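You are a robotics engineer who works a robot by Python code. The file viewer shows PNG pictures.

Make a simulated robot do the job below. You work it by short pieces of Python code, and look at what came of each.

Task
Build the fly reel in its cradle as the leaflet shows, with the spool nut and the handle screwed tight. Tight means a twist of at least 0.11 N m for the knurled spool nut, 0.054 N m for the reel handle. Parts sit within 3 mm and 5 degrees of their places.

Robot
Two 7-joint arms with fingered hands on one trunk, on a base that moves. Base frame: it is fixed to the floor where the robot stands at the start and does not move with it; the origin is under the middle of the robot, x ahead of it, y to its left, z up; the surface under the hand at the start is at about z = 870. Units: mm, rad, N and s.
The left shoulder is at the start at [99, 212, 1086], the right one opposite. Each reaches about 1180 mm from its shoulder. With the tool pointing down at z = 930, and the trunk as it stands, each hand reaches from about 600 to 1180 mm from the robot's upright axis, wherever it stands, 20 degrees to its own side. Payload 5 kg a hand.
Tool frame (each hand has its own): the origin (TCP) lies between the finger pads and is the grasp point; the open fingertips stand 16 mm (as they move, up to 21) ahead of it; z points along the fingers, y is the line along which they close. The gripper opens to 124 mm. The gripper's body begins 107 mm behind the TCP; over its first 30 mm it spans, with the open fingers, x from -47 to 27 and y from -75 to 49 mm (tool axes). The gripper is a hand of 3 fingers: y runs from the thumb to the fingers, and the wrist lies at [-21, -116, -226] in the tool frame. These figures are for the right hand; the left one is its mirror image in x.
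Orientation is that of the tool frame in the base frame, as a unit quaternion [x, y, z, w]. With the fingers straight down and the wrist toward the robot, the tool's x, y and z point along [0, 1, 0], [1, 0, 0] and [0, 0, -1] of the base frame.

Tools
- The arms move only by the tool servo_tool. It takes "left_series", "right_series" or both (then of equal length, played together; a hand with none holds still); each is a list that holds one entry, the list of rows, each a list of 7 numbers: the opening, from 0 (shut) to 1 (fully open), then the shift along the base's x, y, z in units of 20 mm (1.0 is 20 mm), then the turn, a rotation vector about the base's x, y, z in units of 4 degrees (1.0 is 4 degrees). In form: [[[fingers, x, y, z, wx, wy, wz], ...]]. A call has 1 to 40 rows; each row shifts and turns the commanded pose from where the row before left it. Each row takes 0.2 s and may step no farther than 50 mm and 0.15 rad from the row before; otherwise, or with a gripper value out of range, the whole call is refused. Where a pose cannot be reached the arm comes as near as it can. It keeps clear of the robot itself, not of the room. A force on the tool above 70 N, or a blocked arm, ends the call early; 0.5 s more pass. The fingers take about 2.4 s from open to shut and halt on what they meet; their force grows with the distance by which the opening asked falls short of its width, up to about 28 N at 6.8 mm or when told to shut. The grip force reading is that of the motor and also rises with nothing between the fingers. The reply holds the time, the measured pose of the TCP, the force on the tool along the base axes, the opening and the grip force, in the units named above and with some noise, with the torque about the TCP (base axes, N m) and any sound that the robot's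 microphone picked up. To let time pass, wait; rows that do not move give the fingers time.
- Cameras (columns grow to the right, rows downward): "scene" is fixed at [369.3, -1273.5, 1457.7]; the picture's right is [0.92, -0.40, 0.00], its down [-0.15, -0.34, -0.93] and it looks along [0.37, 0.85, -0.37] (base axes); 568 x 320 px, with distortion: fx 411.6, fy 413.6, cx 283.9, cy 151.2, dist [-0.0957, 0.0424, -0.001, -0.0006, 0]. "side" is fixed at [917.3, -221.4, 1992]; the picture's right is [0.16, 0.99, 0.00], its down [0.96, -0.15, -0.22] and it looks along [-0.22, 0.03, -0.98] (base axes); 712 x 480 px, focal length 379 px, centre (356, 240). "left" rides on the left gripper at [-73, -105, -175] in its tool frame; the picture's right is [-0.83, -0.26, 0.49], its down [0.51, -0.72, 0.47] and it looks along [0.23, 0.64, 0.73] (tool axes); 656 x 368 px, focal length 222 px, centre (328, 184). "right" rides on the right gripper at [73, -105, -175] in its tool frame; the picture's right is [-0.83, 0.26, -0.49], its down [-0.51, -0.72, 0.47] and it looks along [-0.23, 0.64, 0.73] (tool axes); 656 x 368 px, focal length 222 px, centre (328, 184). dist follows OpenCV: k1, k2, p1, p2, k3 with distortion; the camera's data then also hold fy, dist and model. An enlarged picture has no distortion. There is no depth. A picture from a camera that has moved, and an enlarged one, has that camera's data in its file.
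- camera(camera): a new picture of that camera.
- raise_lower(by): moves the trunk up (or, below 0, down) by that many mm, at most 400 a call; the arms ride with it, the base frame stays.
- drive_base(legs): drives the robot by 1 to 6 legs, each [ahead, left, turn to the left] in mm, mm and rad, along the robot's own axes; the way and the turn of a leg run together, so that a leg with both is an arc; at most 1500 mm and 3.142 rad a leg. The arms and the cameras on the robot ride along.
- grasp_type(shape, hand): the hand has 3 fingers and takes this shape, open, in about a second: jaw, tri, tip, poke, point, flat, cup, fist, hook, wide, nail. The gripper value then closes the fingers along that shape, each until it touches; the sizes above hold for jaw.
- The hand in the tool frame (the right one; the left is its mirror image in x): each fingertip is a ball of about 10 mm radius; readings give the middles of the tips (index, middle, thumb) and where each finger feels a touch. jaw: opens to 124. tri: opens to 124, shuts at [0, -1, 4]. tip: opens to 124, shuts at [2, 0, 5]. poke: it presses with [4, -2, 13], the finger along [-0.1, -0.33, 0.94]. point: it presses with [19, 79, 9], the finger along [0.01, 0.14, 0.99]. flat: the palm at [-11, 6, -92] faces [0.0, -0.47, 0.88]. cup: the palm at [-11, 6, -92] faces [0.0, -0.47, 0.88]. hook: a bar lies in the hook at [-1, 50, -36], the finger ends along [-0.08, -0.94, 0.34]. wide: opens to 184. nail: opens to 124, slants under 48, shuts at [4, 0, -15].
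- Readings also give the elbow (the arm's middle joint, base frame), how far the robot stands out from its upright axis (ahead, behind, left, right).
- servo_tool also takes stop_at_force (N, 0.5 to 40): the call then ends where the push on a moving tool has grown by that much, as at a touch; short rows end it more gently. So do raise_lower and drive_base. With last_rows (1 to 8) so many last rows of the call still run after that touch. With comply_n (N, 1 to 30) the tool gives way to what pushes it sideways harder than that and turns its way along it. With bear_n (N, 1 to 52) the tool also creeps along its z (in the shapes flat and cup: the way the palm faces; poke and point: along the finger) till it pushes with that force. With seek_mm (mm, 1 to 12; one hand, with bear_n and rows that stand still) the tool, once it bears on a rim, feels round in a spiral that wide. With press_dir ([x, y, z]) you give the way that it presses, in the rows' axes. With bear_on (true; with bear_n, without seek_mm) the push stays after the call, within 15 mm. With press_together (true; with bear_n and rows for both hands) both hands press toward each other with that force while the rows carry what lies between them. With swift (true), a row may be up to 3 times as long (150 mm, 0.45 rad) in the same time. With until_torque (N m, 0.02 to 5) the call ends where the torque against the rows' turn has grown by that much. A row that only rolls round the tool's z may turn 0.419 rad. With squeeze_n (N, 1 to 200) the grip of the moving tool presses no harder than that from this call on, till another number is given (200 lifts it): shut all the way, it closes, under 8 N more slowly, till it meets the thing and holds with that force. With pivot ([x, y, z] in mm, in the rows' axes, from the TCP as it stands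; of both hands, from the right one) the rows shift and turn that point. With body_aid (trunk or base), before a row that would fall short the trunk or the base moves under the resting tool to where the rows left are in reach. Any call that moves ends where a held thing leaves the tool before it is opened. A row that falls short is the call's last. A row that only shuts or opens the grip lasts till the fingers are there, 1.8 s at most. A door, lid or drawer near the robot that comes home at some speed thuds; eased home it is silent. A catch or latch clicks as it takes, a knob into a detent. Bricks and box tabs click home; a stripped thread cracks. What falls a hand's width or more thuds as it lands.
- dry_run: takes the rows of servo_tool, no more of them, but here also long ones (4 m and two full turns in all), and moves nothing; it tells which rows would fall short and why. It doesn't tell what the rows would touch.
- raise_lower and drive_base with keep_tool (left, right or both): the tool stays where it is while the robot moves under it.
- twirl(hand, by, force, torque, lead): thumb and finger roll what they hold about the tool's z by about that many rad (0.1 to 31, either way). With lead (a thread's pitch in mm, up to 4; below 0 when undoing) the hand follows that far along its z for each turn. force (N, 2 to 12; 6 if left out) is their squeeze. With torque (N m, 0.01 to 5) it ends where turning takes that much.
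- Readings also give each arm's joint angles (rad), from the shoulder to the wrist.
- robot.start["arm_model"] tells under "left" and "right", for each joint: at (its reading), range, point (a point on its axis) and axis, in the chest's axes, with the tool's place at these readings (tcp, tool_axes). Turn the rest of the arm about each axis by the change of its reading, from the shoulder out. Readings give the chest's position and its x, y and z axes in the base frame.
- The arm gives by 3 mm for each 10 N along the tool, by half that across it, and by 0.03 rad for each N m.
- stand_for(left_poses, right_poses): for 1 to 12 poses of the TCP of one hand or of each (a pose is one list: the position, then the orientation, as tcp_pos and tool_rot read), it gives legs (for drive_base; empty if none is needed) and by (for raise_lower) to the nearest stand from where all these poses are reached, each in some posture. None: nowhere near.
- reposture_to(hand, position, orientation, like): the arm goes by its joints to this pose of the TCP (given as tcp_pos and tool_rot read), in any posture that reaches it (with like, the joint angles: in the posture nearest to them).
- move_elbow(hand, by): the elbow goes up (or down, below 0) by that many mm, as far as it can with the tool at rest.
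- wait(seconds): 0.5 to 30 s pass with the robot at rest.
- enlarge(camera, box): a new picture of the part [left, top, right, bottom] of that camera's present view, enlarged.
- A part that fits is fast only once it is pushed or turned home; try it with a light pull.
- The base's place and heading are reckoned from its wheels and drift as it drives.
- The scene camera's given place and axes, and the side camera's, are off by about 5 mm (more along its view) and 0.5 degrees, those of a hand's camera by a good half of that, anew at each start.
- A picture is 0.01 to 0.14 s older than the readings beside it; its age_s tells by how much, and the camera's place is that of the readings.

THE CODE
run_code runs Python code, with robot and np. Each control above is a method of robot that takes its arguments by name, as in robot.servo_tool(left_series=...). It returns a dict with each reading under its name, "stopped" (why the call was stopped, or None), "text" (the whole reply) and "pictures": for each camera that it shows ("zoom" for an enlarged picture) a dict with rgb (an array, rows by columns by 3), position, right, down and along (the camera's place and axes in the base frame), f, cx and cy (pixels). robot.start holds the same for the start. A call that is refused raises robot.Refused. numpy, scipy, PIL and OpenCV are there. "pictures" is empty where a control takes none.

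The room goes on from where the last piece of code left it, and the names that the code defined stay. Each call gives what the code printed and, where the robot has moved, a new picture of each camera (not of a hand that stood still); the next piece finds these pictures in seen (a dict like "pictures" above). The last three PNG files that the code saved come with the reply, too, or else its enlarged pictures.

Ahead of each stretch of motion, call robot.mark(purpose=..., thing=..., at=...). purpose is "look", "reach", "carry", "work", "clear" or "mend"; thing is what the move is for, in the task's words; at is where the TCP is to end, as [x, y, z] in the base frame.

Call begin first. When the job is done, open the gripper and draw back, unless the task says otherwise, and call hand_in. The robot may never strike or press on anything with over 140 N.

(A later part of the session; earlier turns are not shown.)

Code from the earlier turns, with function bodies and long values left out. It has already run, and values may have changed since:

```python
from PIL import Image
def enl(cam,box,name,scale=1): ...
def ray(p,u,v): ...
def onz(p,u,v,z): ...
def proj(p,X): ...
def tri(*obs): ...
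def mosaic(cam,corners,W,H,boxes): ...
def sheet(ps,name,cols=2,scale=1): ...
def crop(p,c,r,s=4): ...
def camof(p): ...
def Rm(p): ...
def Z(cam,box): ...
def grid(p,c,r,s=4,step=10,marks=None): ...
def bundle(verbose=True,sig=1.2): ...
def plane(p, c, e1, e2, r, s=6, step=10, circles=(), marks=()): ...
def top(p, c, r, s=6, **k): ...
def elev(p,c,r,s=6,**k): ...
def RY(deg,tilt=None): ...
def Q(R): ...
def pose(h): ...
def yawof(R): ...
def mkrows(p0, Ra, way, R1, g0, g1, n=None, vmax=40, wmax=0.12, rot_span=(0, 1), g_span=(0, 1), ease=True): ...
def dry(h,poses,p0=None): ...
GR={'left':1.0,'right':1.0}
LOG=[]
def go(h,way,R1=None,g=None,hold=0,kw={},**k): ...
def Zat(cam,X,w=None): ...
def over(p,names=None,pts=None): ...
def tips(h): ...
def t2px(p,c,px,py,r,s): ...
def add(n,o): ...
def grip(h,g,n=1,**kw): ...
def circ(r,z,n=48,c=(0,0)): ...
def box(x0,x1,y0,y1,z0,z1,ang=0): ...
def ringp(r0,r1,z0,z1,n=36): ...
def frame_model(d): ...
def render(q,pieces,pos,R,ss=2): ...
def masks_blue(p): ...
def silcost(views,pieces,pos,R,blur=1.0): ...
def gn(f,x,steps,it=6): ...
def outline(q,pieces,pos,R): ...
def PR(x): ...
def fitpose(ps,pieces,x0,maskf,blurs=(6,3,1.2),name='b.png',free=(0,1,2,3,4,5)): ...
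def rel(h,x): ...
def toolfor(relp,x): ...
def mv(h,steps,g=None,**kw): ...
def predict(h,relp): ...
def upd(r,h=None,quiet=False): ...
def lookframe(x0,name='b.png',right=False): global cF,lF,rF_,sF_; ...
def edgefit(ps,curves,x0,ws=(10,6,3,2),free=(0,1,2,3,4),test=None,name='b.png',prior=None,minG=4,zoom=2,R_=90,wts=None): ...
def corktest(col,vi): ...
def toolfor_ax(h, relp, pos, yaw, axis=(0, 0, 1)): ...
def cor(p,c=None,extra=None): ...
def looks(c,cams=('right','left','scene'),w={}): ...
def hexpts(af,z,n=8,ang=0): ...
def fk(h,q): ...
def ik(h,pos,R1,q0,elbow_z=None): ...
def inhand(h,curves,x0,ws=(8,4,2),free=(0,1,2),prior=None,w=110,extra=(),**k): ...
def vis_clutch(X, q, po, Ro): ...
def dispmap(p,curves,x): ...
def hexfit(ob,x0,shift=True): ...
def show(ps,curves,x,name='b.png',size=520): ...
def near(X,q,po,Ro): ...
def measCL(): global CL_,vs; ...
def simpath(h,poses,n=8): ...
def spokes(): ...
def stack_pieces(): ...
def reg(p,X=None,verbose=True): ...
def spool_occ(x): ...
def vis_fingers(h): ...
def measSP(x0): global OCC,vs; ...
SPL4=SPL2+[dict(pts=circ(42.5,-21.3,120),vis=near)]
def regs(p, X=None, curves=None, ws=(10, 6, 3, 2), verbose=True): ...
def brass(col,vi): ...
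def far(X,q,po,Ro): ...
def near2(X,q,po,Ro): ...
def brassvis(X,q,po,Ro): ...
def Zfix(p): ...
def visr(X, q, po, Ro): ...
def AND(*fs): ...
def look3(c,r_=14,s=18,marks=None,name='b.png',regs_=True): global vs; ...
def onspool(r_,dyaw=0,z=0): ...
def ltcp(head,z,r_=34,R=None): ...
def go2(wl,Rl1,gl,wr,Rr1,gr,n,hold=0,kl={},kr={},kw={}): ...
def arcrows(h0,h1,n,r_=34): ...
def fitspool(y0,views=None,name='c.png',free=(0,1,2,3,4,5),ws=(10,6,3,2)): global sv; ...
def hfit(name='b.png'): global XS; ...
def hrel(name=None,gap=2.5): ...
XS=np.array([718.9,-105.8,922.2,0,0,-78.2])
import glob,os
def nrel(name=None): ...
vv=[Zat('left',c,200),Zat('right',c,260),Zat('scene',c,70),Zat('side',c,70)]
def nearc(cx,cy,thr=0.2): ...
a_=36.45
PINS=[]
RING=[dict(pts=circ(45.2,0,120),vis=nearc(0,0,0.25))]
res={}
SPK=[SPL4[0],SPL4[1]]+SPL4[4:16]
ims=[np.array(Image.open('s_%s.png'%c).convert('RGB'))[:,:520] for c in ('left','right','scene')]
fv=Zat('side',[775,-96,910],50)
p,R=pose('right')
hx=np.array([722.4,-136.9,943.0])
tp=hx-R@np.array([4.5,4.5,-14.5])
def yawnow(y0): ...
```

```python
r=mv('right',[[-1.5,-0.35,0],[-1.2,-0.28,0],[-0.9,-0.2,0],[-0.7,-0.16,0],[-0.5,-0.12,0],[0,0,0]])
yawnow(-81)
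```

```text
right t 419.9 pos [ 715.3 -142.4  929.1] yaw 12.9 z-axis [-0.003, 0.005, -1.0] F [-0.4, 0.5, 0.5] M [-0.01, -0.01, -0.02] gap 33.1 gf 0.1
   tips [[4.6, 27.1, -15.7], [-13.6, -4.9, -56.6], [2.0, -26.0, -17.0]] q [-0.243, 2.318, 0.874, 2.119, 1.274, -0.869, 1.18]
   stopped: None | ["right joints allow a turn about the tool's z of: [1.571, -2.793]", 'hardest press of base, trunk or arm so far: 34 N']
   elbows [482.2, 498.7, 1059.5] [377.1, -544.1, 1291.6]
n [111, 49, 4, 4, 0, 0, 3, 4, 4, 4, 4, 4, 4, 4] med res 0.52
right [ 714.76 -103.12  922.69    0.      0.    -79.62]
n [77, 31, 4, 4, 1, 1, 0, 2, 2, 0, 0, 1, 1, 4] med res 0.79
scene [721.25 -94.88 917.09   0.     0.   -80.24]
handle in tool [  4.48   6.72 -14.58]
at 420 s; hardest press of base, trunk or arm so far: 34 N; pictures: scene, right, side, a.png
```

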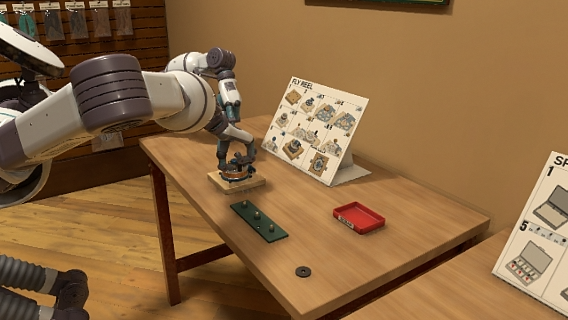

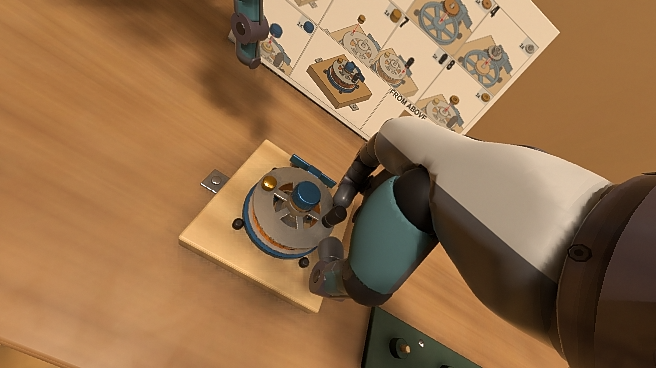

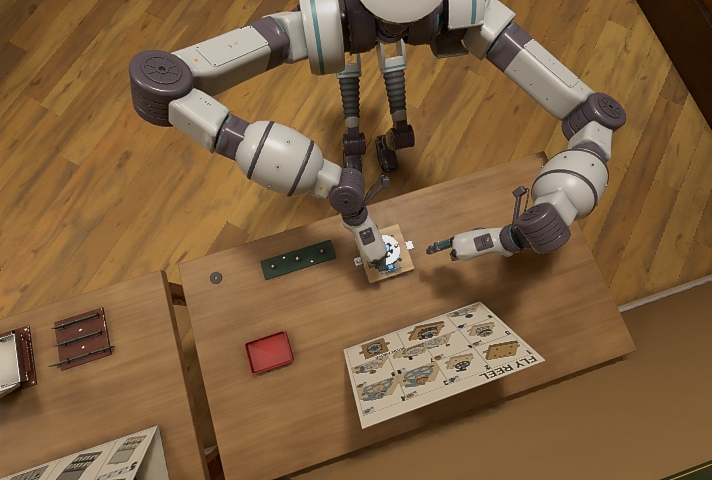

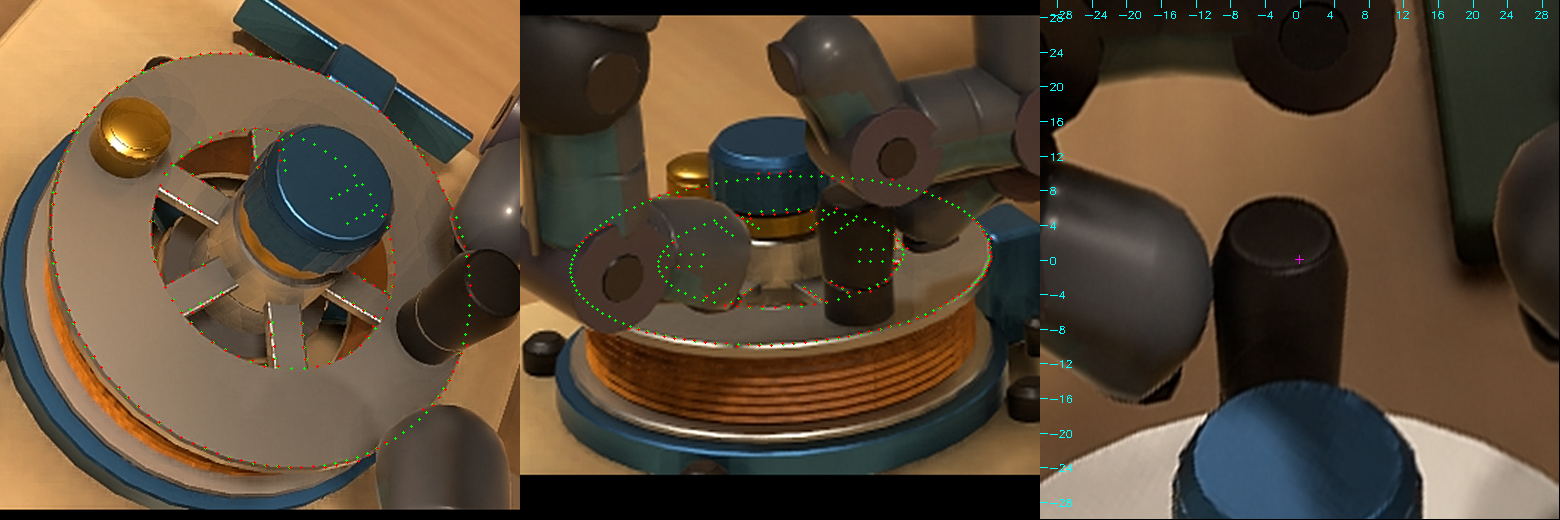

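```python
pl,_=pose('left');pr,_=pose('right')
robot.mark(purpose='clear',thing='fly reel',at=[690,-330,1040])
r=go2([pl+[-10,30,25],[730,190,1040]],None,1.0,[pr+[14,-8,8],pr+[10,-40,60],[700,-230,1030],[690,-330,1040]],RY(18),1.0,n=12,hold=3,kr=dict(g_span=(0.35,1)))
c=np.array([719,-104.6,920.])
fin=[Zat('side',c,70),Zat('scene',c,70),Zat('left',c,130),Zat('right',c,160)]
sheet(fin,'a.png')
```

```text
left t 423.4 pos [ 729.6  190.1 1040.4] yaw -85.3 z-axis [0.0, -0.004, -1.0] F [-0.3, 0.4, -0.6] M [-0.04, 0.02, -0.01] gap 119.1 gf 0.1
   tips [[-19.5, 76.5, 0.4], [14.6, -8.6, -69.0], [-23.0, 36.8, -33.3]] q [2.115, 0.876, -1.072, 1.658, 1.969, -1.499, -0.646]
right t 423.4 pos [ 689.2 -331.4 1037.4] yaw 17.6 z-axis [0.007, -0.0, -1.0] F [0.2, -0.1, 0.0] M [0.0, -0.01, 0.02] gap 115.7 gf 0.0
   tips [[-0.5, 68.7, 4.2], [-13.6, -4.9, -56.6], [0.8, -70.6, 2.2]] q [0.0, 1.925, 0.862, 2.039, 1.627, -1.028, 0.487]
   stopped: None | ['left_mean force: [0.13, -0.28, -0.15]', 'right_mean force: [0.17, -0.14, 0.01]', "left joints allow a turn about the tool's z of: [2.269, -3.665]", "right joints allow a turn about the tool's z of: [2.618, -3.316]", 'hardest press of base, trunk or arm so far: 34 N']
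   elbows [427.9, 557.7, 1081.4] [231.9, -651.5, 1231.0]
at 424 s; hardest press of base, trunk or arm so far: 34 N; pictures: scene, right, left, side, a.png
```

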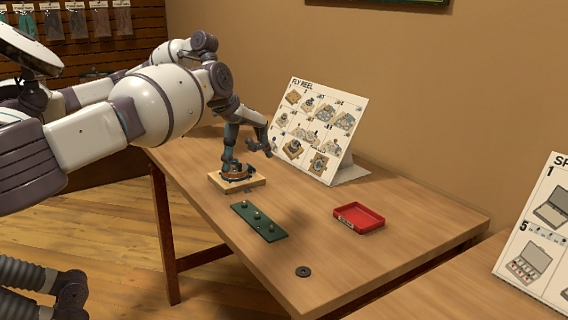

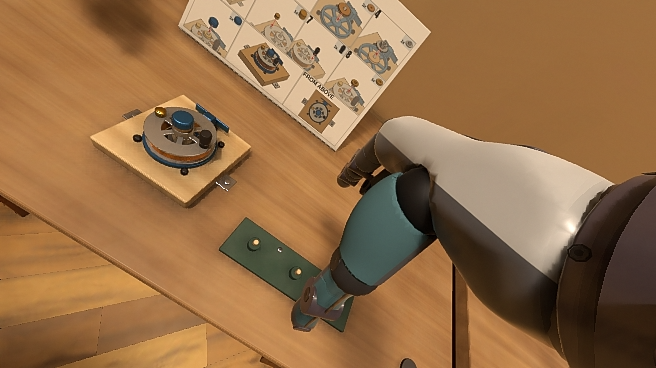

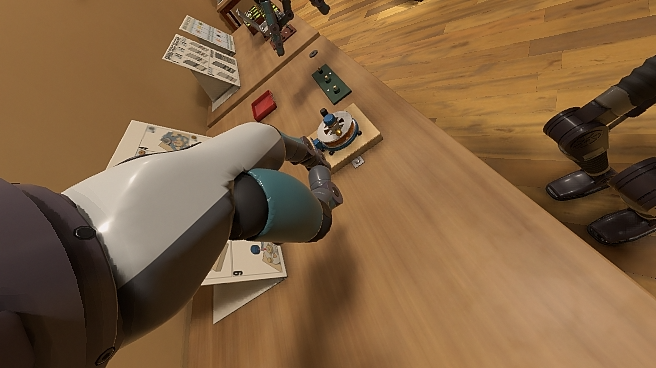

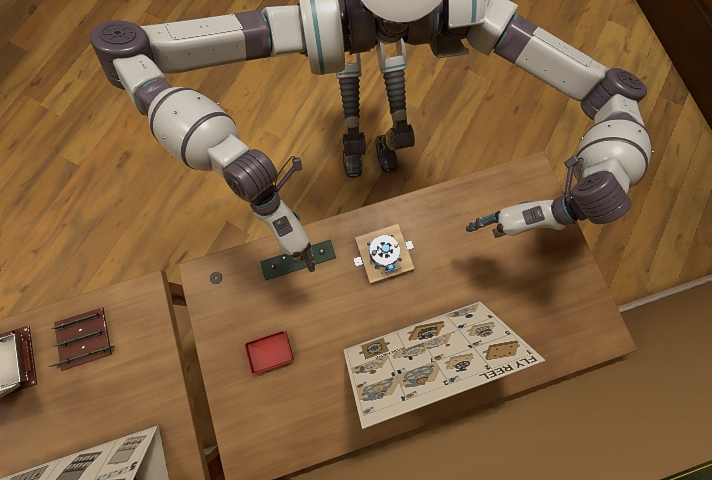

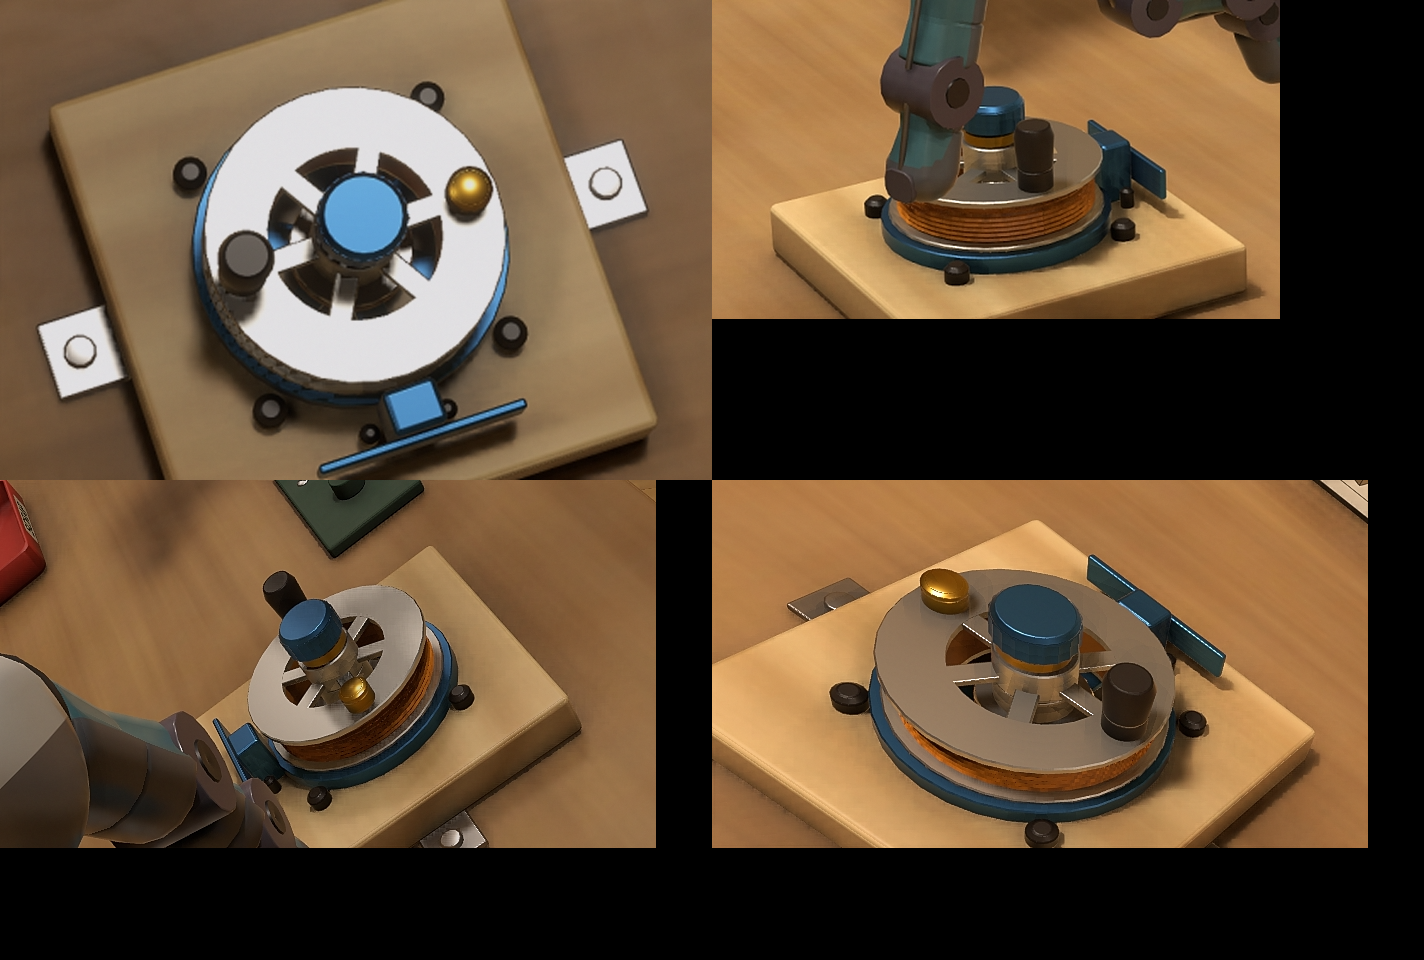

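```python
x0=np.array([718.2,-104.2,922.2,0,0,-79.6])
xs=edgefit([fin[0]],SPK,x0,ws=(8,4,2),free=(0,1,5),name=None);print('spool, side cam',xs)
xc=edgefit([fin[1]],PINS,np.array([718.3,-104.6,892,0,0,8.9]),ws=(5,3,2),free=(0,1,5),name=None,prior=([719,-104.6,892,0,0,8.9],[9,9,9,1,1,0.5]))
xr=edgefit([fin[1]],RING,xc,ws=(6,4,2),free=(0,1),name=None);print('frame minus cradle',xr[:2]-xc[:2])
l1=Z('right',[232,35,302,92]);l2=Z('right',[292,85,352,140])
sheet([l1,fin[3],l2,top(fin[0],[718.5,-104.5,922],80,2.3,step=20)],'a.png')
sheet([robot.start['pictures']['side']['rgb'],robot.camera(camera='side')['pictures']['side']['rgb']],'b.png')
print([ (l['clock'],l['heard']) for l in LOG if 'heard' in l])
```

```text
n [120, 55, 4, 4, 4, 4, 4, 4, 4, 4, 4, 4, 4, 4] med res 0.25
spool, side cam [ 718.01 -104.67  922.2     0.      0.    -79.45]
n [7, 2, 11, 4, 10, 4, 11, 5] med res 0.44
n [49] med res 0.21
frame minus cradle [-0.8   0.47]
[(144.1, 'snap')]
at 424 s; hardest press of base, trunk or arm so far: 34 N; pictures: a.png, b.png
```

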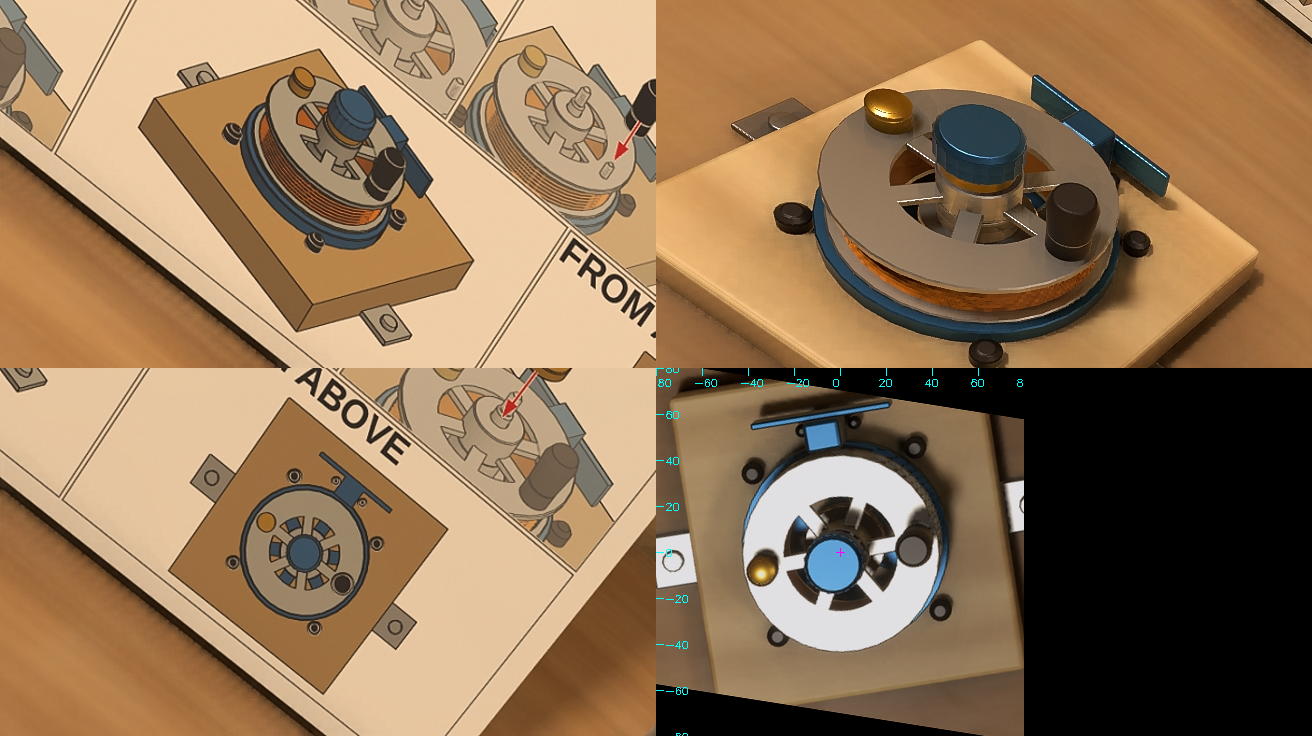

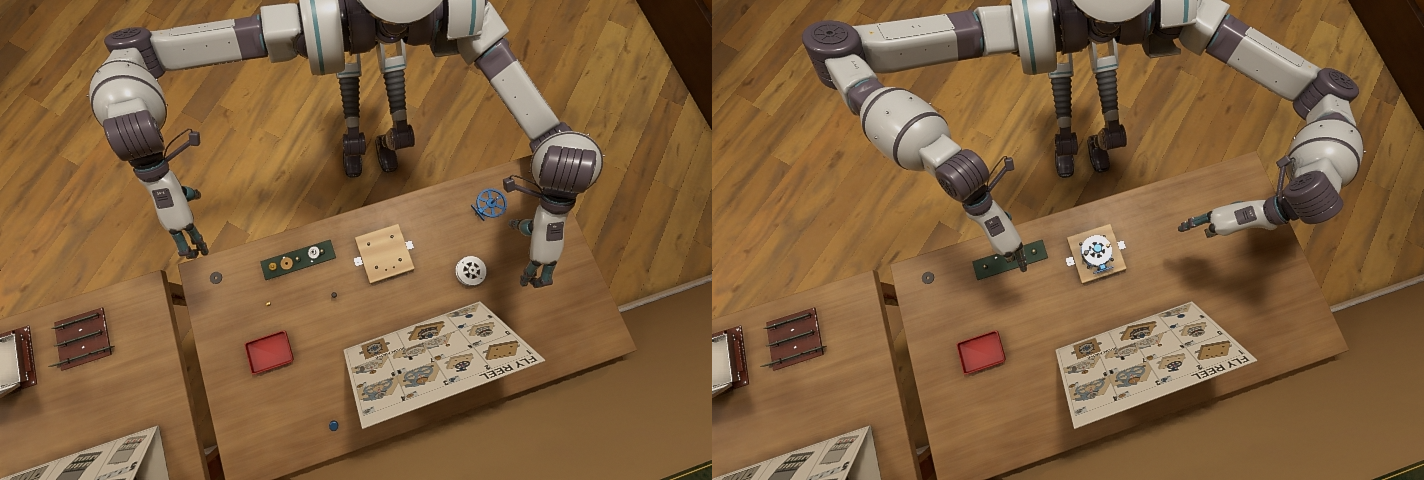

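Request:
hand_in()

```text
Handed in.
```

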